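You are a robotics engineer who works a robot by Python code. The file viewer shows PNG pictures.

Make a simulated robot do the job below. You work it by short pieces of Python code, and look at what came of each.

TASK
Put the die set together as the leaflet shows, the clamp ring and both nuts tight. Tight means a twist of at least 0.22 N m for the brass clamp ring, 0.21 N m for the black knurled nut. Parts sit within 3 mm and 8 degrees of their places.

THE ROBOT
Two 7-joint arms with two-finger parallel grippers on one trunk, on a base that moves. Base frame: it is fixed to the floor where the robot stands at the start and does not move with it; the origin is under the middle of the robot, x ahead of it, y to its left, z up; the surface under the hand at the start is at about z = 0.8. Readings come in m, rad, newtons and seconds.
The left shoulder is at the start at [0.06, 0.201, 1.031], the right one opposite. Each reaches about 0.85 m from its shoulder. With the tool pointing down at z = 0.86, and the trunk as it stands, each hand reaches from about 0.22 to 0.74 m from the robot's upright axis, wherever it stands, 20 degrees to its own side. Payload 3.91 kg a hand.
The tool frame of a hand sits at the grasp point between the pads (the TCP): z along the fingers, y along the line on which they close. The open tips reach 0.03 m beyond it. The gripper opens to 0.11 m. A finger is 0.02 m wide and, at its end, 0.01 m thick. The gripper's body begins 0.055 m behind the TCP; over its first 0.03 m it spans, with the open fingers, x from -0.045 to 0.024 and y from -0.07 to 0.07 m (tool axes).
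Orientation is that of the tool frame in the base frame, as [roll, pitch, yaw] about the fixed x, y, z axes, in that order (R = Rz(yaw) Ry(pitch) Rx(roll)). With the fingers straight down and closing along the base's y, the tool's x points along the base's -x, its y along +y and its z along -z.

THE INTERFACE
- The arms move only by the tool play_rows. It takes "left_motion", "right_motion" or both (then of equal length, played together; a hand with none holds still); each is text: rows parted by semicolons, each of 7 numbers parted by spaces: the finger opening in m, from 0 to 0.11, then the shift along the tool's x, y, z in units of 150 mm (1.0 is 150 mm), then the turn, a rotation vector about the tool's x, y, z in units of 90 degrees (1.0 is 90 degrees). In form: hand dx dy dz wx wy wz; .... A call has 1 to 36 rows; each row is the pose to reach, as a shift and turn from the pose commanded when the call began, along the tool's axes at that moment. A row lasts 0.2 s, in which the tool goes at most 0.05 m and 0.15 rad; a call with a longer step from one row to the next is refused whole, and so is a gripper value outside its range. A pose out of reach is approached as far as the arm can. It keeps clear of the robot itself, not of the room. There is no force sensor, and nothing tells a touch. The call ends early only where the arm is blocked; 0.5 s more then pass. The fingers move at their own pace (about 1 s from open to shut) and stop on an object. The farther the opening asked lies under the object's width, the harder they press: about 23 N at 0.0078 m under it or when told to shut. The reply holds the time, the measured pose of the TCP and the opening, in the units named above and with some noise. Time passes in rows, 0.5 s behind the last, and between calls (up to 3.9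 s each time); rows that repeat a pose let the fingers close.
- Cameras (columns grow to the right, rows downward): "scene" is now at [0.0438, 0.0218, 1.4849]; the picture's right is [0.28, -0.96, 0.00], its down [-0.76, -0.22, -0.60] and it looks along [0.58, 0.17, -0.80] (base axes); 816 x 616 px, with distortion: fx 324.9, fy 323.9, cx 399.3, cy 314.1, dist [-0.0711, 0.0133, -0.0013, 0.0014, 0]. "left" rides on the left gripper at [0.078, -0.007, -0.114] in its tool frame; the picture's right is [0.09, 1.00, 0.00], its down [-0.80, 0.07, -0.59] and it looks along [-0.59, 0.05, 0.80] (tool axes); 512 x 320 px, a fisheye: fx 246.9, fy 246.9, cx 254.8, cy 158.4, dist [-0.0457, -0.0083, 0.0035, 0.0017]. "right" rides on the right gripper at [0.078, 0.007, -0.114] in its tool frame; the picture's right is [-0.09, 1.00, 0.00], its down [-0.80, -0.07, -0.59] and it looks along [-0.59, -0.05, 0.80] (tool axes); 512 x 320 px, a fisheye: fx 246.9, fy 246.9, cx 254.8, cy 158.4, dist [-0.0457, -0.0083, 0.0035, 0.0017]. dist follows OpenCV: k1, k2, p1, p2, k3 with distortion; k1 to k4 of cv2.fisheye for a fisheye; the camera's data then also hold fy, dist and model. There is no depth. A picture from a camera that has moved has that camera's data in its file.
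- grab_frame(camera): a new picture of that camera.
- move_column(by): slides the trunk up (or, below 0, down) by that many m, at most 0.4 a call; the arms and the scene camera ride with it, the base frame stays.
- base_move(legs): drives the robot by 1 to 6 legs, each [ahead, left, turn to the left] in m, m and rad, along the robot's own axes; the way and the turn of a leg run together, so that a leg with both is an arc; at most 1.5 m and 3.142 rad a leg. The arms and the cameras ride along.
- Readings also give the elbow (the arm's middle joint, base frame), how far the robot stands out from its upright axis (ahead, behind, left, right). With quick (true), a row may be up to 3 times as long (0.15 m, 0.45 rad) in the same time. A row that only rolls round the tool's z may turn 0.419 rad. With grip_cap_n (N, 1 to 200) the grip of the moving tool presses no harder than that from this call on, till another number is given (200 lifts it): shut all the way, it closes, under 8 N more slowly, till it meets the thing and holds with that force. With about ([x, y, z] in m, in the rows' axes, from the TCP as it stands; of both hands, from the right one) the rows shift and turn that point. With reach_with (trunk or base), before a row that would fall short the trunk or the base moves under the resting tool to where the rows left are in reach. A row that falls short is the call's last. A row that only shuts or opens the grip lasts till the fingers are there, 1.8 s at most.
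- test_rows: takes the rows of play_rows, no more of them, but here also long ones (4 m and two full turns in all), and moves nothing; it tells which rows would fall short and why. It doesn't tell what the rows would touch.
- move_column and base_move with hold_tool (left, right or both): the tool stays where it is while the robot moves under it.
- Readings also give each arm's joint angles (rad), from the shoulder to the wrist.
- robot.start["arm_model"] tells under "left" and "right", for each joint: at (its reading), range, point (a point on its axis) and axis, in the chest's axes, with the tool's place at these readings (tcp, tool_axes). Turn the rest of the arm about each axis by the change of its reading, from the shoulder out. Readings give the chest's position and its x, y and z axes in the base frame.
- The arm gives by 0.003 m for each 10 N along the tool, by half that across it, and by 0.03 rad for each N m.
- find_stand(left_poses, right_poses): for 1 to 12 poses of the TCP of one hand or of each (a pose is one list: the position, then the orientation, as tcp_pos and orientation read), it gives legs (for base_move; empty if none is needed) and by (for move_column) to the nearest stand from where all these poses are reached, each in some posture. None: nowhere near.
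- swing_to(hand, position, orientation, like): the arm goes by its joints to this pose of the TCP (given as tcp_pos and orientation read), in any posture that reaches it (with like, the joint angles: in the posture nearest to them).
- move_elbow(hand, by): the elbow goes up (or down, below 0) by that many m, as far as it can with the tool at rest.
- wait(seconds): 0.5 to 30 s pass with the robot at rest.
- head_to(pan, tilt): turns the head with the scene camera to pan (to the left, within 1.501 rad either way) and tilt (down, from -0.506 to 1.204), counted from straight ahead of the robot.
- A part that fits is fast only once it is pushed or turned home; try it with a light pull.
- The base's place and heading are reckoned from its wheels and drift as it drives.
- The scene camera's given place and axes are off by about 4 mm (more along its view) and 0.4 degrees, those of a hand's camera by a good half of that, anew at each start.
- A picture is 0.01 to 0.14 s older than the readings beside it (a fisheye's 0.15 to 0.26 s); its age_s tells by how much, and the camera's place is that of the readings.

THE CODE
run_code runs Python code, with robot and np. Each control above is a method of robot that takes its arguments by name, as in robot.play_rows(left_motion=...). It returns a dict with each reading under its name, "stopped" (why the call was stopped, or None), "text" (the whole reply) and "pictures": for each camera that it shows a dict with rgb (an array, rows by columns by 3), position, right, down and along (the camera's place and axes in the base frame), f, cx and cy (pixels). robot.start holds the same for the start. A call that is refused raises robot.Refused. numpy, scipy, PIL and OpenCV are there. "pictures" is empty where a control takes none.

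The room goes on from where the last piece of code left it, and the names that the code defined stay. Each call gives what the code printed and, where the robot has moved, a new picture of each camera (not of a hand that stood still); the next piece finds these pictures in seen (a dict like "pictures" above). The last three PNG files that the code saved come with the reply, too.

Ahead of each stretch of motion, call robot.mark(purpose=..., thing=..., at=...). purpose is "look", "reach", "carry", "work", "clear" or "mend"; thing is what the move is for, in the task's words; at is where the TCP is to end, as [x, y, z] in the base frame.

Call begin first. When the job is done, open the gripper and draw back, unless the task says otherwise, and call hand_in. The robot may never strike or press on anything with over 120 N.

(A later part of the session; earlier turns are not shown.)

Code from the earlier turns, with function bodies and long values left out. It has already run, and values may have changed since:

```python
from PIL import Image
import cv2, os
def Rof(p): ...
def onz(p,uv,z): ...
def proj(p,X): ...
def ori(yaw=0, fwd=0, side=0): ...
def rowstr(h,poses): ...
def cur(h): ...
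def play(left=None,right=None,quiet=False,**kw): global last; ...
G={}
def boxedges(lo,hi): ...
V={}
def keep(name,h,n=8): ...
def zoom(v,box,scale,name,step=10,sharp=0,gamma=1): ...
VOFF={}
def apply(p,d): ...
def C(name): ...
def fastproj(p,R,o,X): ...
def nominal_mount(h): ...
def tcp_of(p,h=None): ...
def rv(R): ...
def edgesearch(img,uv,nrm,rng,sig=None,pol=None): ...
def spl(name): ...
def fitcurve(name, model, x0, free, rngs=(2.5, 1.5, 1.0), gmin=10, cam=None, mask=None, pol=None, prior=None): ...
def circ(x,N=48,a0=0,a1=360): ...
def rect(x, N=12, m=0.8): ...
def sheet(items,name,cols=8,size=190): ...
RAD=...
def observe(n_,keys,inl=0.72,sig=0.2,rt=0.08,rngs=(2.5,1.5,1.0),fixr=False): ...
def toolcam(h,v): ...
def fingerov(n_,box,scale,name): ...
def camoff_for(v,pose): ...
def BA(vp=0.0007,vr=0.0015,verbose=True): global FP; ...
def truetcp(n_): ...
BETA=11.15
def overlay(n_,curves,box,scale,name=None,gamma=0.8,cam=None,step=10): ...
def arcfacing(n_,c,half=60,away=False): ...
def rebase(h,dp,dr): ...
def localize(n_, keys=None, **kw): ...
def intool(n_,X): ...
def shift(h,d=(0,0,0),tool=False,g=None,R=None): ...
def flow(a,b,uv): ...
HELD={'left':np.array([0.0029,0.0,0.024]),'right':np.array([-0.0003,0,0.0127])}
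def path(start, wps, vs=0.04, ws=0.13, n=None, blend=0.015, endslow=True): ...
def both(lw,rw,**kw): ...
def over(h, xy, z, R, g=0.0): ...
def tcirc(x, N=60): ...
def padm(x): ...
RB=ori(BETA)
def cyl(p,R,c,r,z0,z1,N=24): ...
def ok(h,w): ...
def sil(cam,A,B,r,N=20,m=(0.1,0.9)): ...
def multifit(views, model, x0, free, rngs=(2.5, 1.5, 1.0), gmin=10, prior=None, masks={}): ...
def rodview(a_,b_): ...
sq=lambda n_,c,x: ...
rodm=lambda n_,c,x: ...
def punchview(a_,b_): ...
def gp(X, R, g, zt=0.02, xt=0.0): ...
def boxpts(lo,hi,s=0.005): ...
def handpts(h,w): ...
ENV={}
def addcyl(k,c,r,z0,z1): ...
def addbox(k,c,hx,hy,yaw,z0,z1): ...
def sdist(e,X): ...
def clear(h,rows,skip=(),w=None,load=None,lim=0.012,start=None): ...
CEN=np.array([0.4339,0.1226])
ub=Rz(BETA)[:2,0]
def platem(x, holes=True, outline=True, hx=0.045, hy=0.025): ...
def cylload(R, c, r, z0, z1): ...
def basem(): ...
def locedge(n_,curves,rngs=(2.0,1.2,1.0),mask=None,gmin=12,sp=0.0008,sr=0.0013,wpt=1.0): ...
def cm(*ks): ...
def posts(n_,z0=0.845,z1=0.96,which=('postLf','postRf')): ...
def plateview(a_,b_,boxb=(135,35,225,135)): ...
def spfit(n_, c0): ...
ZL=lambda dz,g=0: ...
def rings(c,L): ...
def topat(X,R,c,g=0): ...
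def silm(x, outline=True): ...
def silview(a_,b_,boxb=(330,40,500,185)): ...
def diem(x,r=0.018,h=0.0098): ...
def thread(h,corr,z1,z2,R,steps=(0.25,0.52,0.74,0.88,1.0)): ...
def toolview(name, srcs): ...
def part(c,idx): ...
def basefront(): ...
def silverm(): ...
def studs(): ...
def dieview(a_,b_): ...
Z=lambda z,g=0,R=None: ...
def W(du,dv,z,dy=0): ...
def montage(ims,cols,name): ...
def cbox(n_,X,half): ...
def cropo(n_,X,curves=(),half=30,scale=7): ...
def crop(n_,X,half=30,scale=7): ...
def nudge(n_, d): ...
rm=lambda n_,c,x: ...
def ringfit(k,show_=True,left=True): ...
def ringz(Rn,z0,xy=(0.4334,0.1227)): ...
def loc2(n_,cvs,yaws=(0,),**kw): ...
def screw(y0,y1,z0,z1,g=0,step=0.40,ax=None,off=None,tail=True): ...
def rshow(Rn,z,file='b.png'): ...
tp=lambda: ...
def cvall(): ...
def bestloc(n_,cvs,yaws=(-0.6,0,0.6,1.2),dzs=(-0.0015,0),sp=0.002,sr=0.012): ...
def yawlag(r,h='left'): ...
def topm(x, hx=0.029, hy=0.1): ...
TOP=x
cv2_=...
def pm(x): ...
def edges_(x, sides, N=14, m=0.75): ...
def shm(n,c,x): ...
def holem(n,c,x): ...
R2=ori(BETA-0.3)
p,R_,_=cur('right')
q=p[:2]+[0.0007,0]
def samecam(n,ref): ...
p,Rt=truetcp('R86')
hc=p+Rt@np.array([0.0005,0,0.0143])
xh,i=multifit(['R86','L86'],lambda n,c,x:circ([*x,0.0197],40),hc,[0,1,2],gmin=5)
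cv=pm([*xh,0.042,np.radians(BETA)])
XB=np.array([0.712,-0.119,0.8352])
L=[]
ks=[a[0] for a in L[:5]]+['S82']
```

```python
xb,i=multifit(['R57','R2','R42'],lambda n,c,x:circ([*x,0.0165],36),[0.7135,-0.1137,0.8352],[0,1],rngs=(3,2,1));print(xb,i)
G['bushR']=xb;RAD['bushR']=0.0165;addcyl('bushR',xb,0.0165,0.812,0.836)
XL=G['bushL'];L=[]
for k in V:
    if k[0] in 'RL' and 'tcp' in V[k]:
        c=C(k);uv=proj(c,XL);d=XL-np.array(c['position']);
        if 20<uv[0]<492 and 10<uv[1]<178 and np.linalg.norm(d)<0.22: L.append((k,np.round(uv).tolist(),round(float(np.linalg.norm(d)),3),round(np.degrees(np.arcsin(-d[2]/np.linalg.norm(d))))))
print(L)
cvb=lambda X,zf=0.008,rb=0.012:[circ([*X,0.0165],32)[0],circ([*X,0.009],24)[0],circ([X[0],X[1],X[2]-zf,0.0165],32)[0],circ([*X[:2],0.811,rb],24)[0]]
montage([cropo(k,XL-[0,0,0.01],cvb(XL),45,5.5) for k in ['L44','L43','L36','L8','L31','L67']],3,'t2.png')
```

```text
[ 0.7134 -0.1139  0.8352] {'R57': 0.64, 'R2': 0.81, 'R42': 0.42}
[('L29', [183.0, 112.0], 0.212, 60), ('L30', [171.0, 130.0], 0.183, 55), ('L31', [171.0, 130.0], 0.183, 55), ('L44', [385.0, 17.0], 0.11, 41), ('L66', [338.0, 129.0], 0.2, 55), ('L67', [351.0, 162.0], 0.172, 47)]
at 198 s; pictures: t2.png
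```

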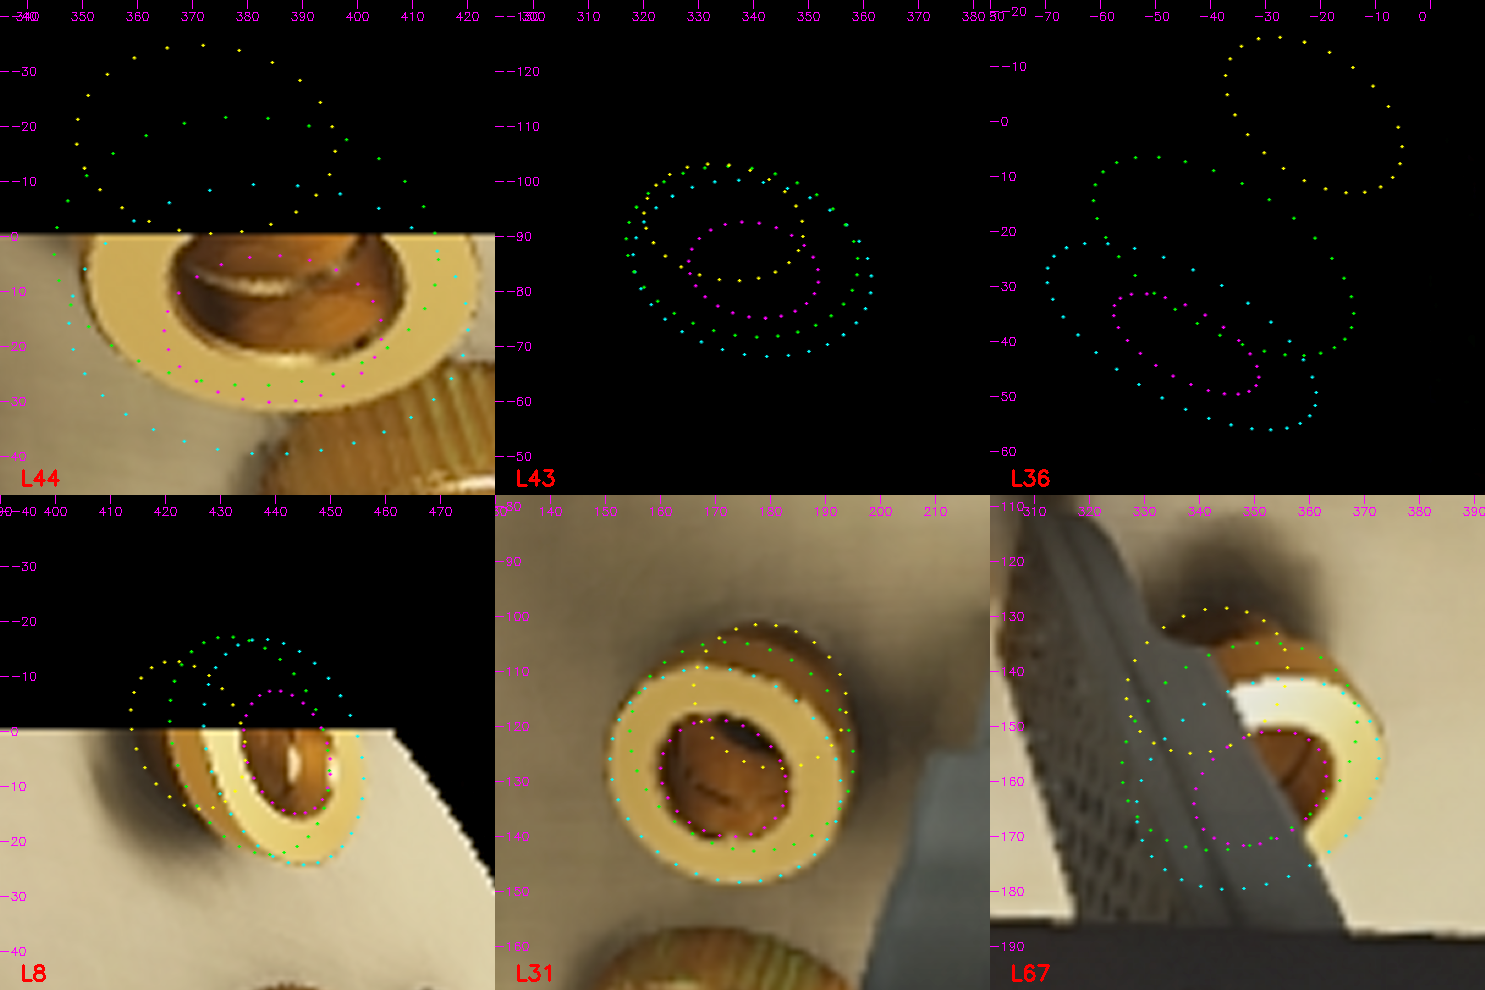

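```python
addcyl('uhead',CEN,0.02,0.932,0.941)
p,R_,_=cur('right');p1=np.r_[p[:2],0.9545];b=G['bushR'];RT=ori(BETA-90);tc=TOP[:2]
rw=[(np.r_[p[:2],0.985],RB,0.052),(np.array([0.49,0.125,1.015]),RB,0.052),(np.array([0.60,-0.03,1.0]),RB,0.052),(np.r_[b[:2]+[-0.005,0.005],0.93],RB,0.05),(np.r_[b[:2],0.89],RB,0.05)]
lw=[(np.array([0.53,0.33,1.0]),ori(-25),0.08),(np.array([0.63,0.27,0.98]),ori(-58),0.082),(np.r_[tc+[-0.003,0.01],0.93],RT,0.082),(np.r_[tc,0.89],RT,0.082)]
ra=path((p1,R_,0.052),rw,vs=0.042,blend=0.018);la=path(cur('left'),lw,n=len(ra)-2);la=[cur('left')]*2+la
print(len(ra),[round(float(np.linalg.norm(a[0]-c[0])),2) for a,c in zip(la,ra)])
clear('right',ra+[(np.r_[b[:2],0.8572],RB,0.05)],start=(p1,R_,0.052));clear('left',la+[(np.r_[tc,0.852],RT,0.076)])
ok('right',rw+[(np.r_[b[:2],0.857],RB,0.05)]);ok('left',lw+[(np.r_[tc,0.852],RT,0.076)])
robot.mark(purpose='clear',thing='upper punch',at=[float(p[0]),float(p[1]),0.985])
play(right=[(p1,R_,0),(p1,R_,0.052)])
robot.mark(purpose='reach',thing='top plate (left hand), bushing (right hand)',at=[float(tc[0]),float(tc[1]),0.852])
r=play(left=la,right=ra)
keep('L87','left');keep('R87','right');keep('S87','scene')
```

```text
13 [0.23, 0.22, 0.22, 0.25, 0.27, 0.29, 0.31, 0.32, 0.31, 0.29, 0.28, 0.28, 0.28]
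right clearances: {('ring', 'finger'): (np.float64(10.6), [0.435, 0.122, 0.96]), ('uhead', 'finger'): (np.float64(6.4), [0.435, 0.122, 0.97]), ('bushR', 'finger'): (np.float64(9.6), [0.713, -0.114, 0.863])}
left clearances: {('top', 'finger'): (np.float64(7.7), [0.671, 0.159, 0.852]), ('board', 'finger'): (np.float64(10.0), [0.671, 0.159, 0.852])}
Traceback (most recent call last):
  File "code138", line 8, in <module>
    ok('right',rw+[(np.r_[b[:2],0.857],RB,0.05)]);ok('left',lw+[(np.r_[tc,0.852],RT,0.076)])
    ~~^^^^^^^^^^^^^^^^^^^^^^^^^^^^^^^^^^^^^^^^^^^
  File "code46", line 4, in ok
    if 'every row' not in r['text']: raise RuntimeError(r['text'])
                                     ^^^^^^^^^^^^^^^^^^^^^^^^^^^^^
RuntimeError: right hand would fall short: row 4, 5, 6 (row 4: joint 4 at its end (1 is at the shoulder); short by 0.02 m and 0.0 rad; no clear posture reaches the last pose from here; it does with the base 0.1 m ahead and 0.0 to the left; it does with the tool turned by [0.436, -0.297, 0.0] rad about the base axes; with reach_with the robot looks for a place from which the rows are in reach)
at 198 s; pictures: scene
```

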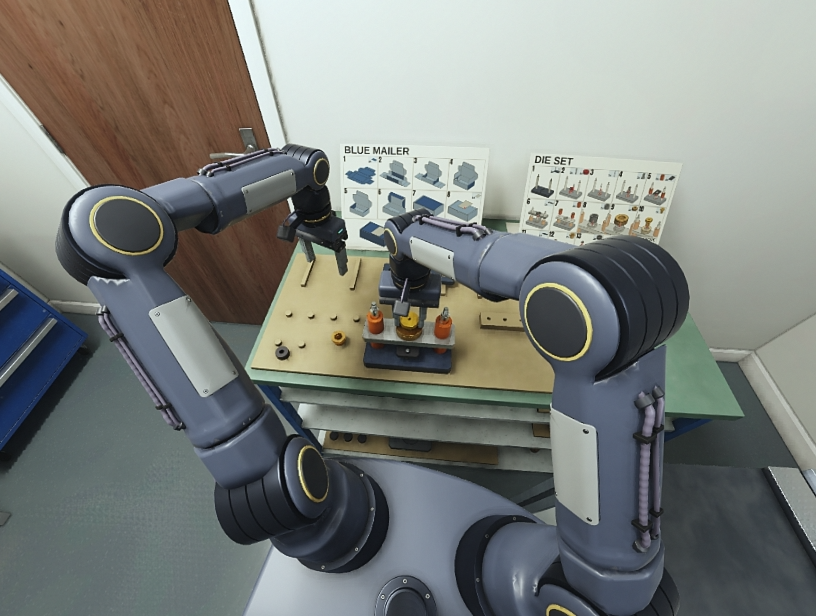

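```python
for fwd in (0,4,6,8,10,12):
    R=ori(BETA,fwd)
    for name,w in (('grasp',[(np.array([0.6,-0.03,0.98]),R,0.05),(np.array([0.66,-0.1,0.9]),R,0.05),gp([*b[:2],0.8305],R,0.05,zt=0.026)]),('hover',[(np.array([0.6,-0.03,0.98]),R,0.05),gp([*b[:2],0.87],R,0.05,zt=0.026)])):
        t=robot.test_rows(right_motion=rowstr('right',w))['text'];print(fwd,name,t[:150])
print(robot.test_rows(left_motion=rowstr('left',lw+[(np.r_[tc,0.852],RT,0.076)]))['text'])
```

```text
0 grasp right hand would fall short: row 3 (row 3: joint 4 at its end (1 is at the shoulder); short by 0.011 m and 0.0 rad; no clear posture reaches the last 
0 hover right hand would fall short: row 2 (row 2: joint 4 at its end (1 is at the shoulder); short by 0.019 m and 0.0 rad; no clear posture reaches the last 
4 grasp every row is in reach
4 hover every row is in reach
6 grasp every row is in reach
6 hover every row is in reach
8 grasp every row is in reach
8 hover every row is in reach
10 grasp every row is in reach
10 hover every row is in reach
12 grasp every row is in reach
12 hover every row is in reach
every row is in reach
at 198 s; pictures: scene
```

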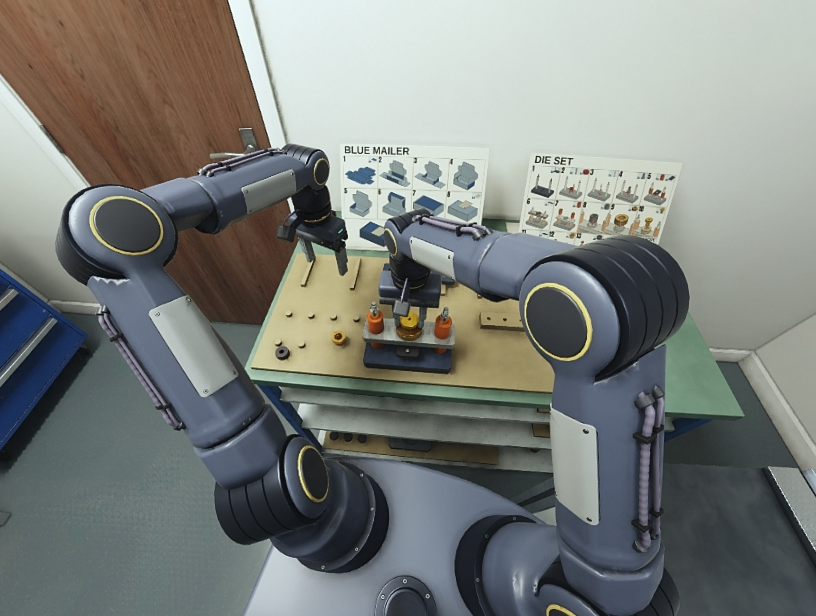

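```python
RBl=ori(BETA,7)
gB=gp([*b[:2],0.8268],RBl,0.046,zt=0.03);hB=gp([*b[:2],0.860],RBl,0.05,zt=0.03)
rw=[(np.r_[p[:2],0.985],RB,0.052),(np.array([0.49,0.125,1.015]),RB,0.052),(np.array([0.60,-0.03,0.99]),ori(BETA,5),0.052),(hB[0]+[-0.012,0.006,0.03],RBl,0.05),hB]
ra=path((p1,R_,0.052),rw,vs=0.042,blend=0.018);la=path(cur('left'),lw,n=len(ra)-1);la=[cur('left')]+la
print(len(ra),[round(float(np.linalg.norm(a[0]-c[0])),2) for a,c in zip(la,ra)])
clear('right',ra+[gB],start=(p1,R_,0.052));ok('right',ra+[gB]);ok('left',la)
robot.mark(purpose='clear',thing='upper punch',at=[float(p[0]),float(p[1]),0.985])
play(right=[(p1,R_,0),(p1,R_,0.052)])
robot.mark(purpose='reach',thing='top plate (left hand), bushing (right hand)',at=[float(tc[0]),float(tc[1]),0.852])
r=play(left=la,right=ra)
keep('L87','left');keep('R87','right');keep('S87','scene')
```

```text
13 [0.23, 0.22, 0.22, 0.24, 0.26, 0.28, 0.3, 0.31, 0.3, 0.28, 0.28, 0.28, 0.28]
right clearances: {('ring', 'finger'): (np.float64(10.3), [0.435, 0.122, 0.96]), ('uhead', 'finger'): (np.float64(6.4), [0.435, 0.122, 0.97]), ('bushR', 'finger'): (np.float64(7.5), [0.71, -0.115, 0.857])}
right t=198.7 pos [0.4332 0.1238 0.9553] err mm [-1.2  1.6  0.8] rot err deg [-0.39  0.33  0.01] w 0.0519 q [-0.88  0.92 -0.21  1.34 -0.1   1.13  0.6 ]
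left t=202.3 pos [0.6715 0.1593 0.8906] err mm [0.3 0.  0.6] rot err deg [ 0.16  0.07 -0.14] w 0.0825 q [ 0.09  1.22  0.63  0.68 -0.94  1.47 -1.02]
right t=202.3 pos [ 0.7098 -0.1144  0.8897] err mm [-0.   0.2 -0.1] rot err deg [0.03 0.02 0.  ] w 0.0501 q [-0.21  1.28 -0.22  0.5  -0.14  1.29 -0.03]
at 202 s; pictures: scene, right, left
```

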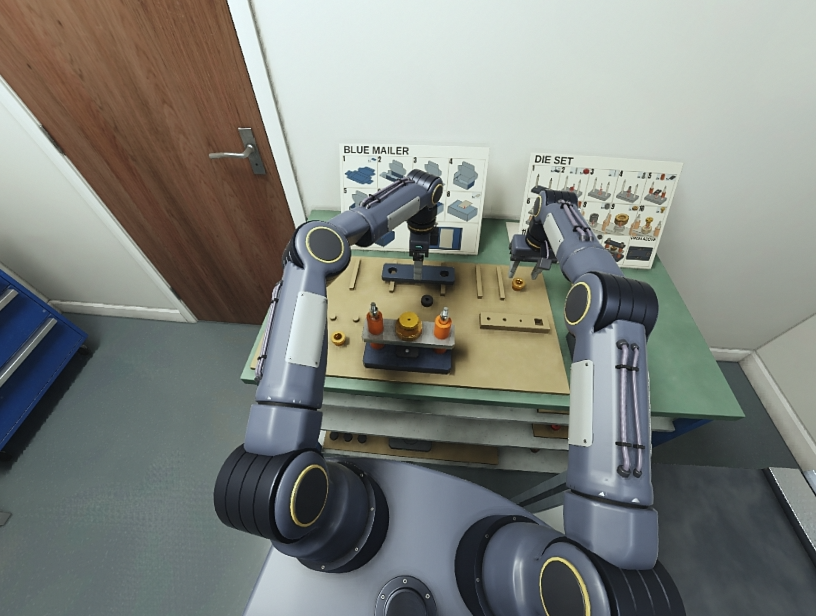

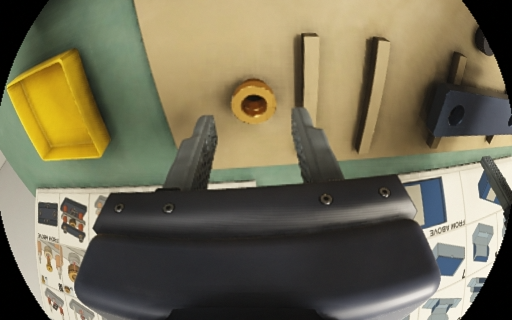

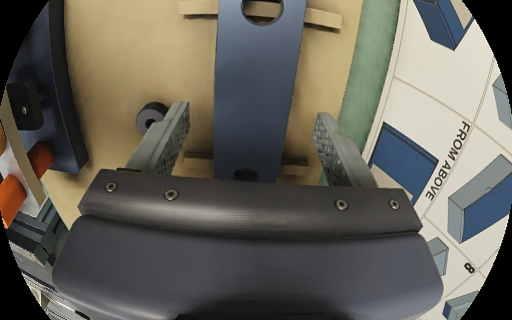

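```python
localize('R87',[])
f=fitcurve('R87',circ,[*b,0.0165],[0,1]);print('bush',f['x'],f['inl'],intool('R87',f['x'][:3]))
f2=fitcurve('R87',circ,[*f['x'][:3],0.009],[0,1,3]);print('bore',f2['x'],f2['inl'])
# rail beside the bushing
print('rail',onz(C('R87'),np.array([[303,38],[318,38],[304,100],[318,105]]),0.823))
bestloc('L87',[topm(TOP)]+cm('nutR')+[basem()],yaws=(0,),sr=0.003)
f3=fitcurve('L87',topm,TOP,[0,1,3],mask=lambda uv:uv[:,1]<178);print('top',f3['x'],np.degrees(f3['x'][3]),f3['inl'],intool('L87',f3['x'][:3]))
overlay('R87',[circ(f['x'])[0],circ(f2['x'])[0]],(180,20,350,180),5,'a.png');overlay('L87',[topm(f3['x'])[0],cm('nutR')[0][0],basem()[0]],(30,0,380,200),4,'b.png')
```

```text
no features
R87 true [ 0.7098 -0.1142  0.8905] true-cmd mm [0.02 0.42 0.71] deg [ 0.01 -0.01  0.06]
bush [ 0.714  -0.1128  0.8352  0.0165] 0.5625 [0.0024 0.0006 0.0554]
bore [ 0.7145 -0.1127  0.8352  0.0099] 0.7083333333333334
rail [[ 0.6596 -0.0831  0.823 ]
 [ 0.6575 -0.0721  0.823 ]
 [ 0.7116 -0.0718  0.823 ]
 [ 0.7146 -0.0588  0.823 ]]
L87 edges 112/344 true [0.6721 0.1593 0.8907] true-cmd mm [0.87 0.06 0.68] deg [ 0.17  0.02 -0.07]
top [0.6714 0.1592 0.8381 0.192  0.0279 0.0998] 10.999303745602946 0.23026315789473684 [-0.0002 -0.0007  0.0525]
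at 202 s; pictures: a.png, b.png
```

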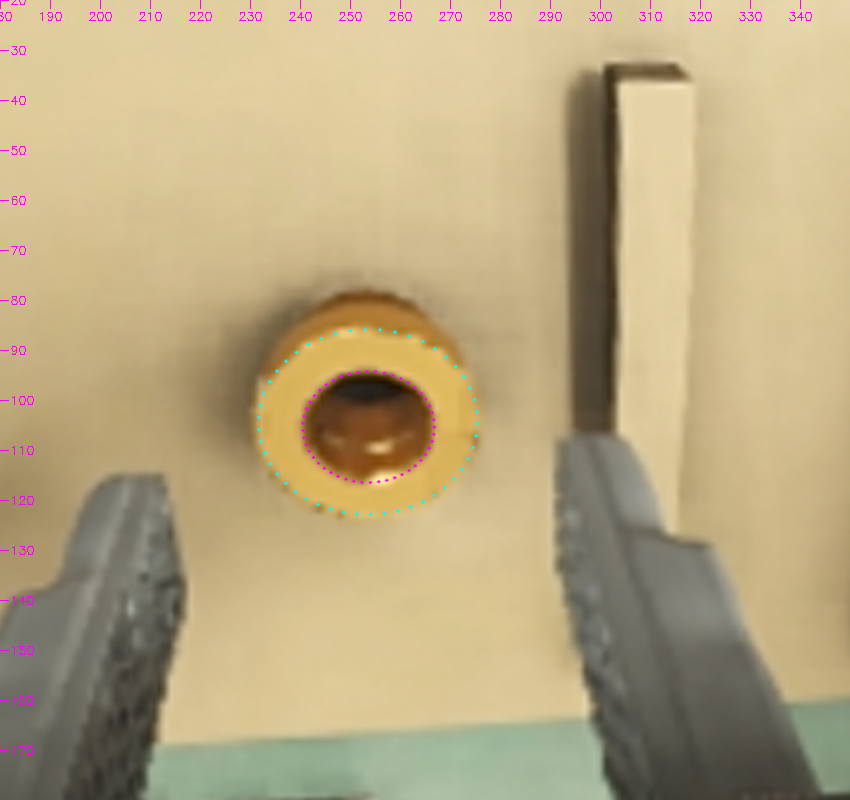

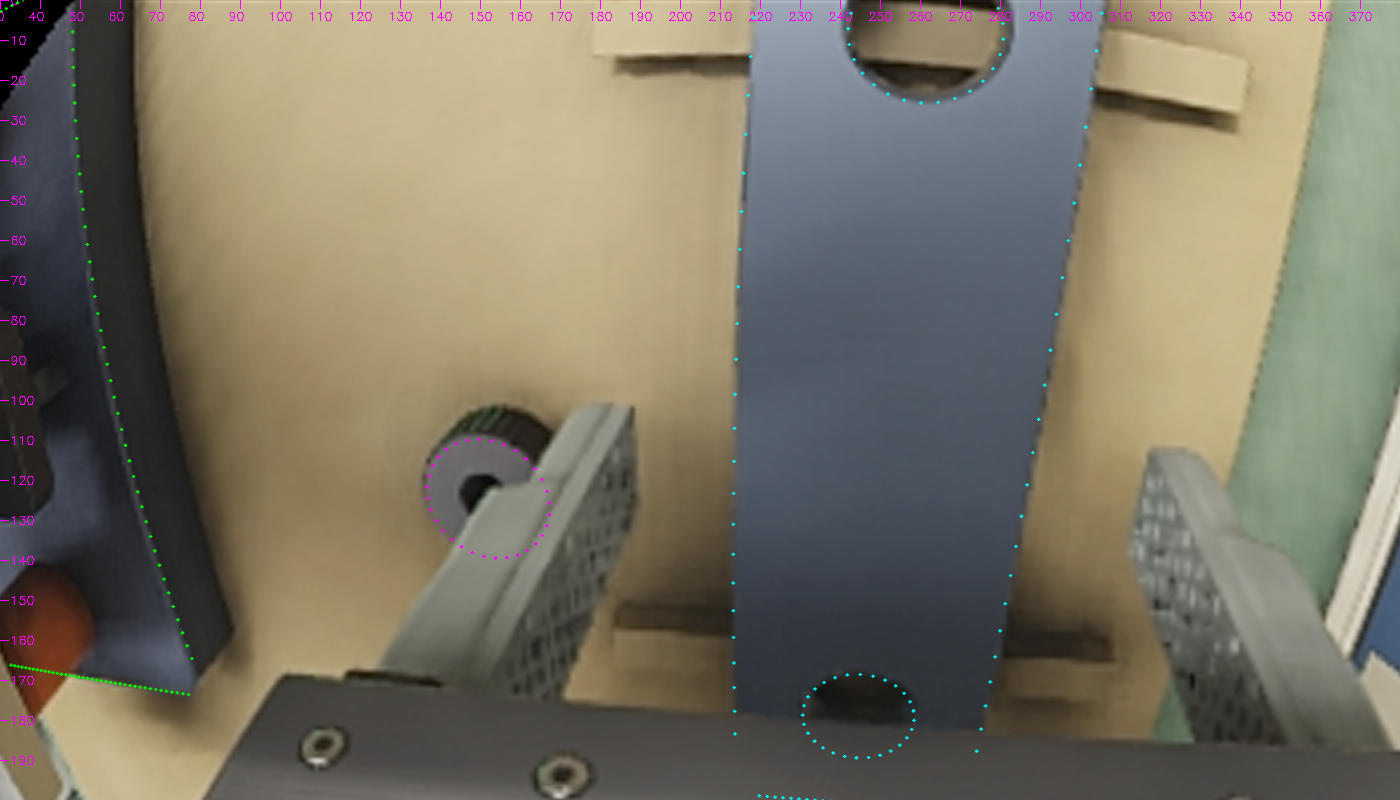

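```python
b=np.array([0.7142,-0.1130,0.8352]);G['bushR']=b.copy()
gB=gp([*b[:2],0.8266],RBl,0.044,zt=0.03);gT=(np.r_[tc+[-0.0005,0],0.8515],RT,0.07)
la=[(gT[0]+[0,0,d],RT,g) for d,g in ((0.03,0.078),(0.014,0.074),(0.004,0.071),(0,0.07))]
ra=[(gB[0]+[0,0,d],RBl,g) for d,g in ((0.026,0.048),(0.012,0.045),(0.003,0.044),(0,0.044))]
r=play(left=la,right=ra);keep('L88','left');keep('R88','right')
localize('R88',[])
bm=lambda x:tuple(np.concatenate(a) for a in zip(circ([x[0],x[1],x[2],0.0166],40),circ([x[0],x[1],x[2],0.0099],24)))
f=fitcurve('R88',bm,b,[0,1]);print('bush',f['x'],f['inl'],intool('R88',f['x'][:3]))
f2=fitcurve('R88',bm,b,[0,1,2]);print('bush',f2['x'],f2['inl'],intool('R88',f2['x'][:3]))
bestloc('L88',[topm(TOP)]+cm('nutR')+[basem()],yaws=(0,),sr=0.003);print(intool('L88',TOP[:3]))
overlay('R88',[bm(f['x'])[0]],(180,60,350,180),5,'a.png');overlay('L88',[topm(TOP)[0],cm('nutR')[0][0],basem()[0]],(30,0,380,200),4,'b.png')
```

```text
left t=203.5 pos [0.6697 0.1607 0.8526] err mm [-1.   1.4  1.1] rot err deg [ 0.01  0.27 -0.14] w 0.0709 q [ 0.11  1.27  0.61  0.71 -0.95  1.4  -1.01]
right t=203.5 pos [ 0.7112 -0.114   0.8569] err mm [ 0.6 -0.3  0.5] rot err deg [0.02 0.07 0.  ] w 0.0444 q [-0.19  1.33 -0.22  0.5  -0.14  1.24 -0.03]
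no features
R88 true [ 0.712  -0.1133  0.8572] true-cmd mm [1.38 0.41 0.8 ] deg [0.01 0.09 0.12]
bush [ 0.7143 -0.1128  0.8352] 0.484375 [0.0003 0.     0.0221]
bush [ 0.714  -0.1128  0.8357] 0.546875 [0.0006 0.     0.0216]
L88 edges 73/344 true [0.6693 0.1594 0.8527] true-cmd mm [-1.42  0.15  1.24] deg [ 0.12  0.26 -0.06]
[-0.0006  0.0019  0.0146]
at 203 s; pictures: scene, right, left, a.png, b.png
```

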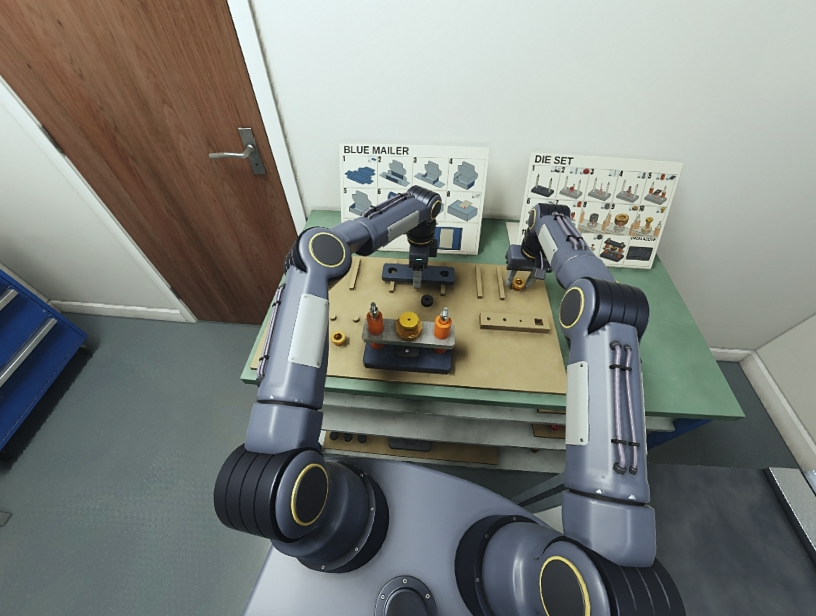

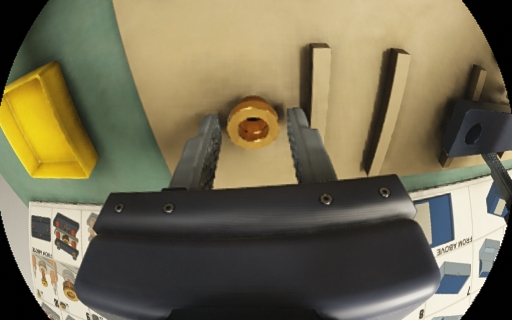

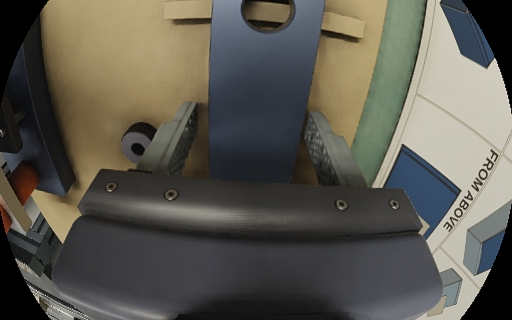

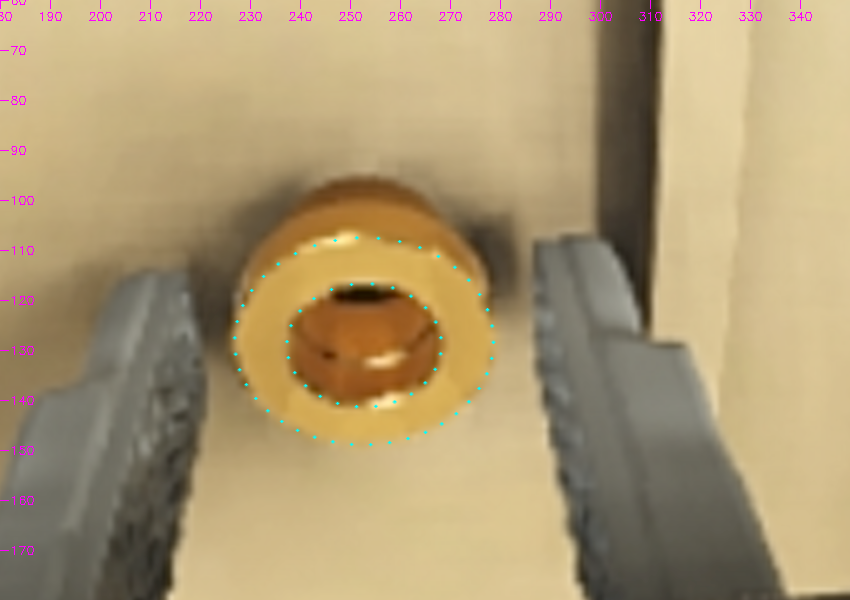

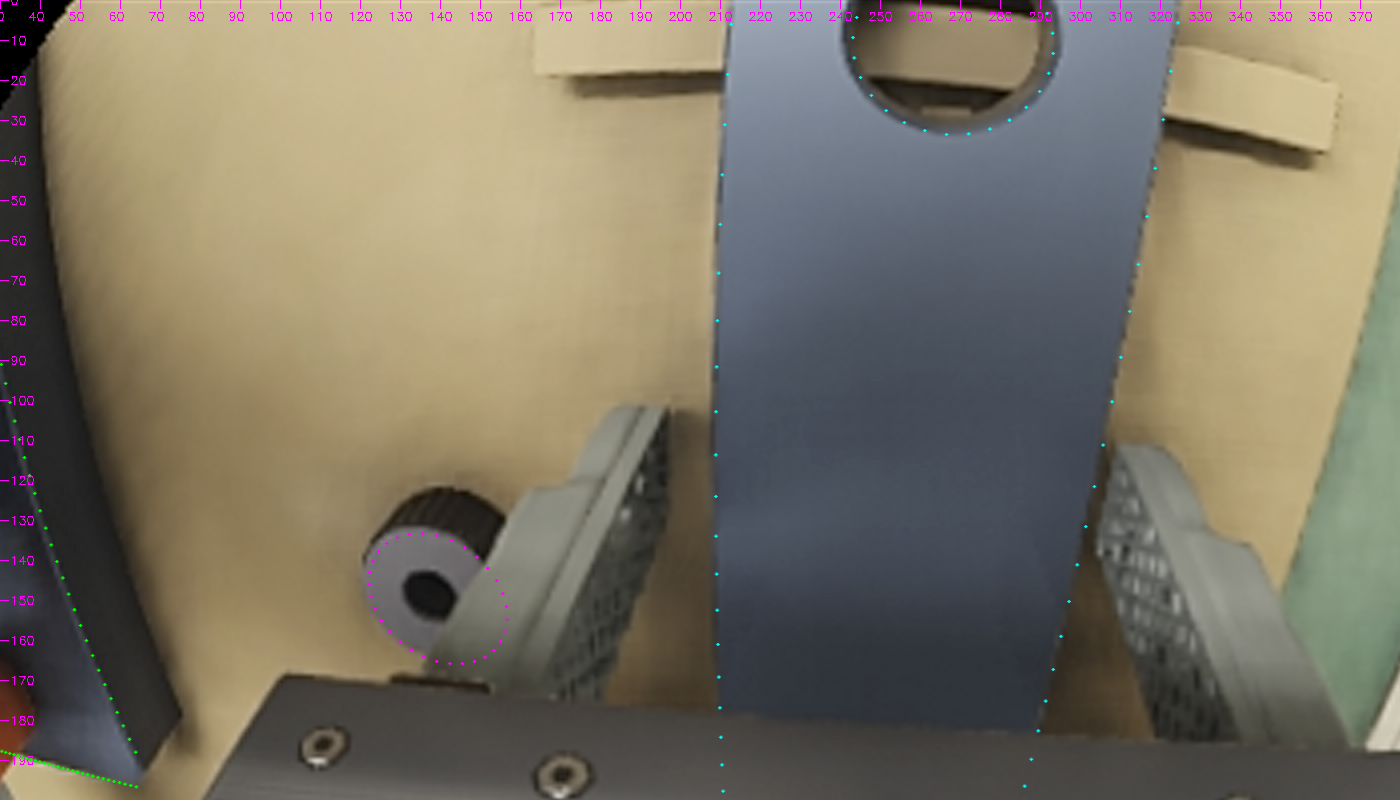

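```python
pl,_,_=cur('left');pr,_,_=cur('right');pl2=pl+np.r_[0.0013*ub,-0.0005]
r=play(left=[(pl2,RT,0.066),(pl2,RT,0)],right=[(pr,RBl,0.04),(pr,RBl,0)])
assert 0.052<r['left_gripper_width']<0.06 and 0.03<r['right_gripper_width']<0.036
ENV.pop('top');ENV.pop('bushR')
HELD['left']=np.array([-0.0006,0,0.0146])
hov=over('left',CEN,1.021,RT)
lw=[(np.r_[pl2[:2],0.90],RT,0),(np.array([0.62,0.152,0.99]),RT,0),(np.array([0.52,0.139,1.032]),RT,0),(np.r_[hov[0][:2]+0.01*ub,1.032],RT,0),hov]
rw=[(pr+[-0.004,0,0.04],RBl,0),(np.array([0.64,-0.11,0.96]),RBl,0),(np.array([0.485,-0.09,1.005]),RBl,0)]
m=both(lw,rw,vs=0.038,blend=0.018)
ldT=boxpts([-0.1,-0.028,0.0146],[0.1,0.028,0.0296],0.008)
clear('left',m['left'],w=0.056,load=ldT,skip=('board',));ok('left',m['left']);ok('right',m['right'])
robot.mark(purpose='carry',thing='top plate',at=[float(CEN[0]),float(CEN[1]),0.971])
r=play(**m);keep('L89','left');keep('R89','right')
```

```text
left t=204.7 pos [0.6715 0.1586 0.8517] err mm [-0.5 -0.9  0.7] rot err deg [ 0.01  0.27 -0.14] w 0.0558 q [ 0.1   1.28  0.61  0.69 -0.94  1.4  -1.02]
right t=204.7 pos [ 0.7107 -0.1145  0.8568] err mm [ 0.1 -0.8  0.4] rot err deg [-0.06  0.17  0.23] w 0.0331 q [-0.19  1.33 -0.22  0.5  -0.14  1.24 -0.03]
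left clearances: {('postLs', 'load'): (np.float64(8.4), [0.434, 0.123, 1.021]), ('postRs', 'load'): (np.float64(8.4), [0.434, 0.123, 1.021])}
left t=207.3 pos [0.434  0.1223 1.022 ] err mm [ 0.2 -0.9  1. ] rot err deg [ 0.01  0.27 -0.02] w 0.0558 q [ 0.25  0.51  0.84  1.7  -0.68  1.36 -0.58]
right t=207.3 pos [ 0.4854 -0.0901  1.0056] err mm [ 0.4 -0.1  0.6] rot err deg [-0.12  0.16  0.22] w 0.0331 q [-0.58  0.52 -0.28  1.62 -0.25  1.03  0.25]
at 207 s; pictures: scene, right, left
```

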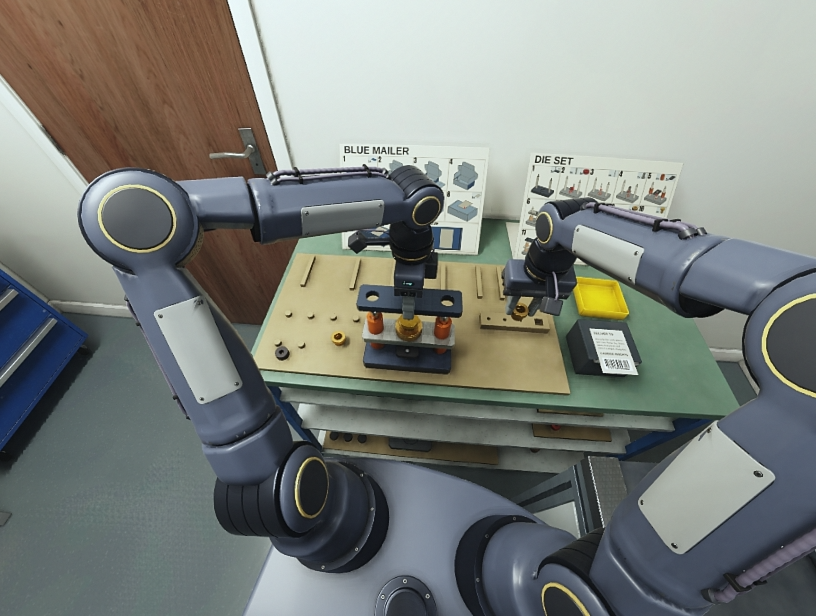

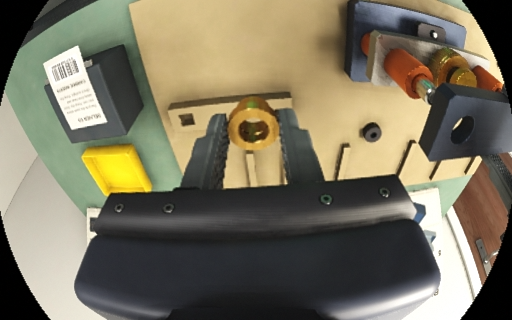

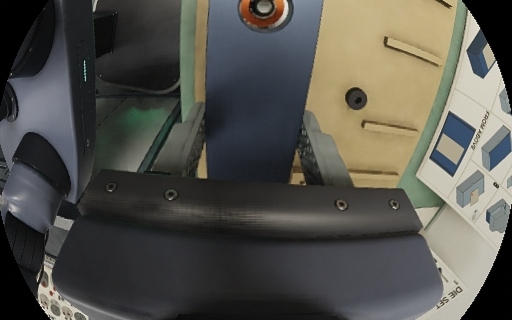

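```python
bestloc('R89',[basem(),silverm(),circ([*CEN,0.9192,0.0283],32),circ([*G['dowN'][:2],0.87,0.0035],12)]+cm('nutR'),yaws=(0,),sr=0.003)
localize('L89',['nutR'],inl=0.4)
locedge('L89',[circ([*G['postLf'][:2],0.983,0.0042],24),circ([*G['postLf'][:2],0.963,0.008],24)]+cm('nutR'))
def topm(x,hx=0.028,hy=0.0998,rh=0.0133):  # x,y,z,yaw
    v=np.array([-np.sin(x[3]),np.cos(x[3])]);L=[circ([*(x[:2]+s*0.072*v),x[2],x[4] if len(x)>4 else rh],36) for s in (1,-1)]+[rect([x[0],x[1],x[2],hx,hy,x[3]],30,0.8)]
    return np.concatenate([a for a,b in L]),np.concatenate([b for a,b in L])
p,Rt=truetcp('L89');c0=p+Rt@HELD['left']
xt,i=multifit(['L89','R89'],lambda n,c,x:topm(x),[*c0,np.radians(BETA),0.0133],[0,1,2,3,4],masks={'L89':lambda uv:(uv[:,1]<175)&(uv[:,1]>1)});print(xt,np.degrees(xt[3]),i,(xt[:2]-CEN)*1e3,intool('L89',xt[:3]))
st=[circ([*G[k][:2],0.983,0.0042],24)[0] for k in ('postLf','postRf')]
overlay('L89',[topm(xt)[0]]+st+[cm('nutR')[0][0]],(190,0,390,190),6,'a.png');overlay('R89',[topm(xt)[0]]+st+[basem()[0],silverm()[0]],(340,0,512,180),6,'b.png')
```

```text
R89 edges 185/380 true [ 0.4875 -0.0916  1.0062] true-cmd mm [ 2.47 -1.61  1.18] deg [-0.13  0.11  0.29]
L89 res px {'nutR': 1.87}
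L89 true [0.4339 0.1226 1.0219] true-cmd mm [ 0.13 -0.62  0.91] deg [0.06 0.2  0.01]
L89 edges 30/80 true [0.4345 0.1222 1.0224] true-cmd mm [ 0.68 -0.97  1.37] deg [0.05 0.17 0.01]
[0.4342 0.1233 1.0106 0.1944 0.0137] 11.140408719198565 {'L89': 0.27, 'R89': 0.33} [0.3135 0.6968] [ 0.0011 -0.      0.0117]
at 207 s; pictures: a.png, b.png
```

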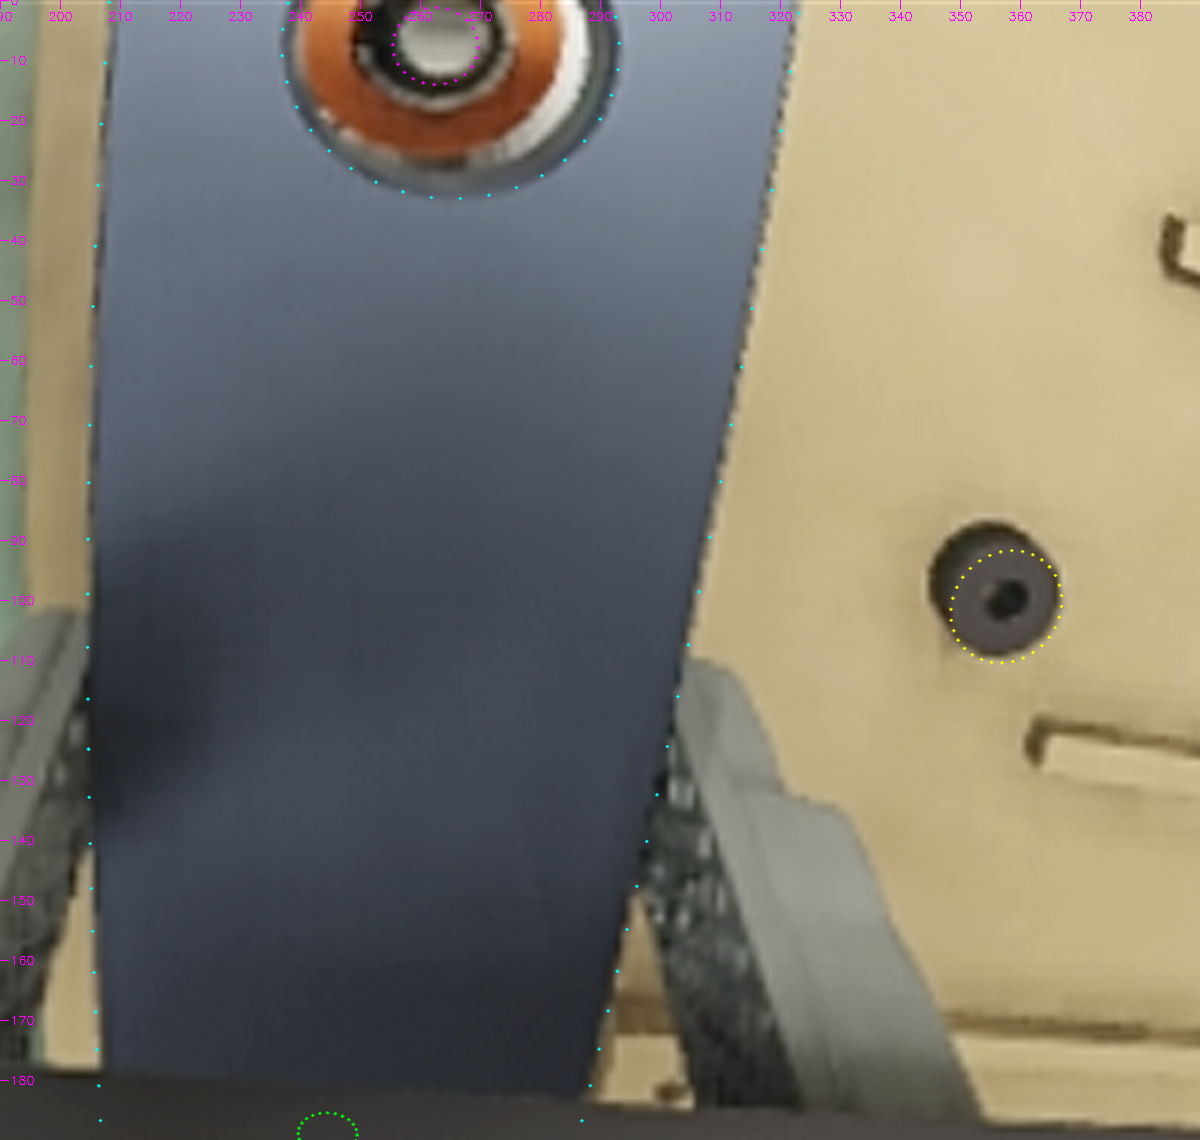

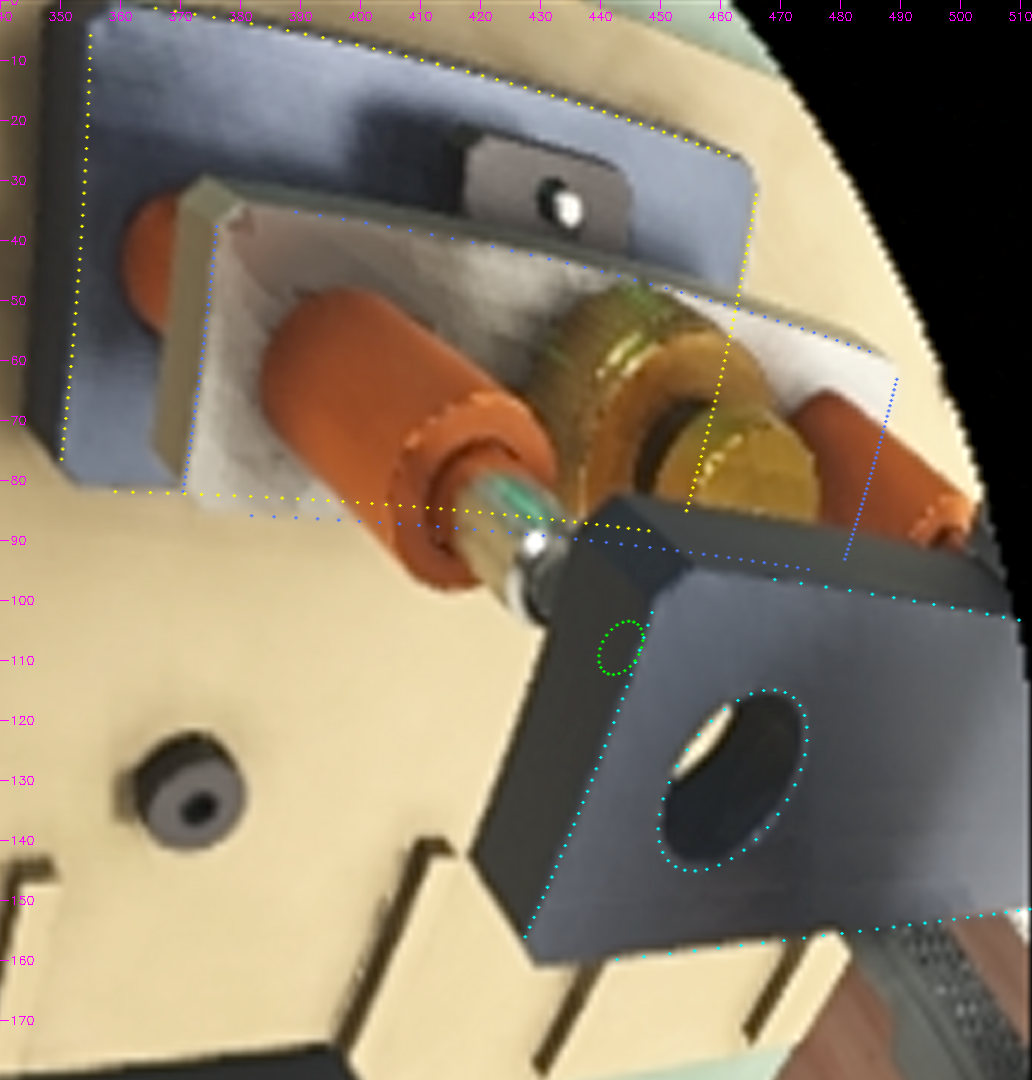

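```python
p,R_,_=cur('left');q=p[:2]+[-0.0002,-0.0002]
r=play(left=[(np.r_[q,z],R_,0) for z in (1.013,0.999,0.986,0.978,0.9745,0.974)]);keep('L90','left');keep('R90','right')
bestloc('R90',[basem(),silverm(),circ([*G['postRf'][:2],0.983,0.0042],24),circ([*G['dowN'][:2],0.87,0.0035],12)]+cm('nutR'),yaws=(0,),sr=0.003)
bestloc('L90',[circ([*G['postLf'][:2],0.983,0.0042],24),circ([*G['postLf'][:2],0.963,0.008],24),basem()]+cm('nutR'),yaws=(0,),sr=0.003)
p,Rt=truetcp('L90');c0=p+Rt@np.array([0.0005,0,0.013])
xt,i=multifit(['L90','R90'],lambda n,c,x:topm(x),[*c0,np.radians(BETA),0.0135],[0,1,2,3,4],masks={'L90':lambda uv:(uv[:,1]<175)&(uv[:,1]>1)});print(xt,np.degrees(xt[3]),i,(xt[:2]-CEN)*1e3,intool('L90',xt[:3]))
st=[circ([*G[k][:2],0.983,0.0042],24)[0] for k in ('postLf','postRf')]+[circ([*G[k][:2],0.963,0.008],24)[0] for k in ('postLf','postRf')]
overlay('L90',[topm(xt)[0]]+st+[cm('nutR')[0][0]],(190,0,390,190),6,'a.png');overlay('R90',[topm(xt)[0]]+st+[basem()[0],silverm()[0]],(340,0,512,150),7,'b.png')
```

```text
left t=208.7 pos [0.4327 0.1235 0.9749] err mm [-0.9  0.5  0.9] rot err deg [ 0.01  0.27 -0.14] w 0.0558 q [ 0.26  0.56  0.78  1.78 -0.75  1.24 -0.54]
R90 edges 174/372 true [ 0.4844 -0.0907  1.0044] true-cmd mm [-0.62 -0.68 -0.63] deg [0.05 0.17 0.18]
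L90 edges 60/240 true [0.4333 0.1216 0.9747] true-cmd mm [-0.28 -1.37  0.67] deg [ 0.12  0.07 -0.02]
[0.433  0.1226 0.9628 0.1923 0.0137] 11.016914650360976 {'L90': 0.24, 'R90': 0.35} [-0.9121  0.0115] [ 0.001  -0.0001  0.0118]
at 209 s; pictures: scene, left, a.png, b.png
```

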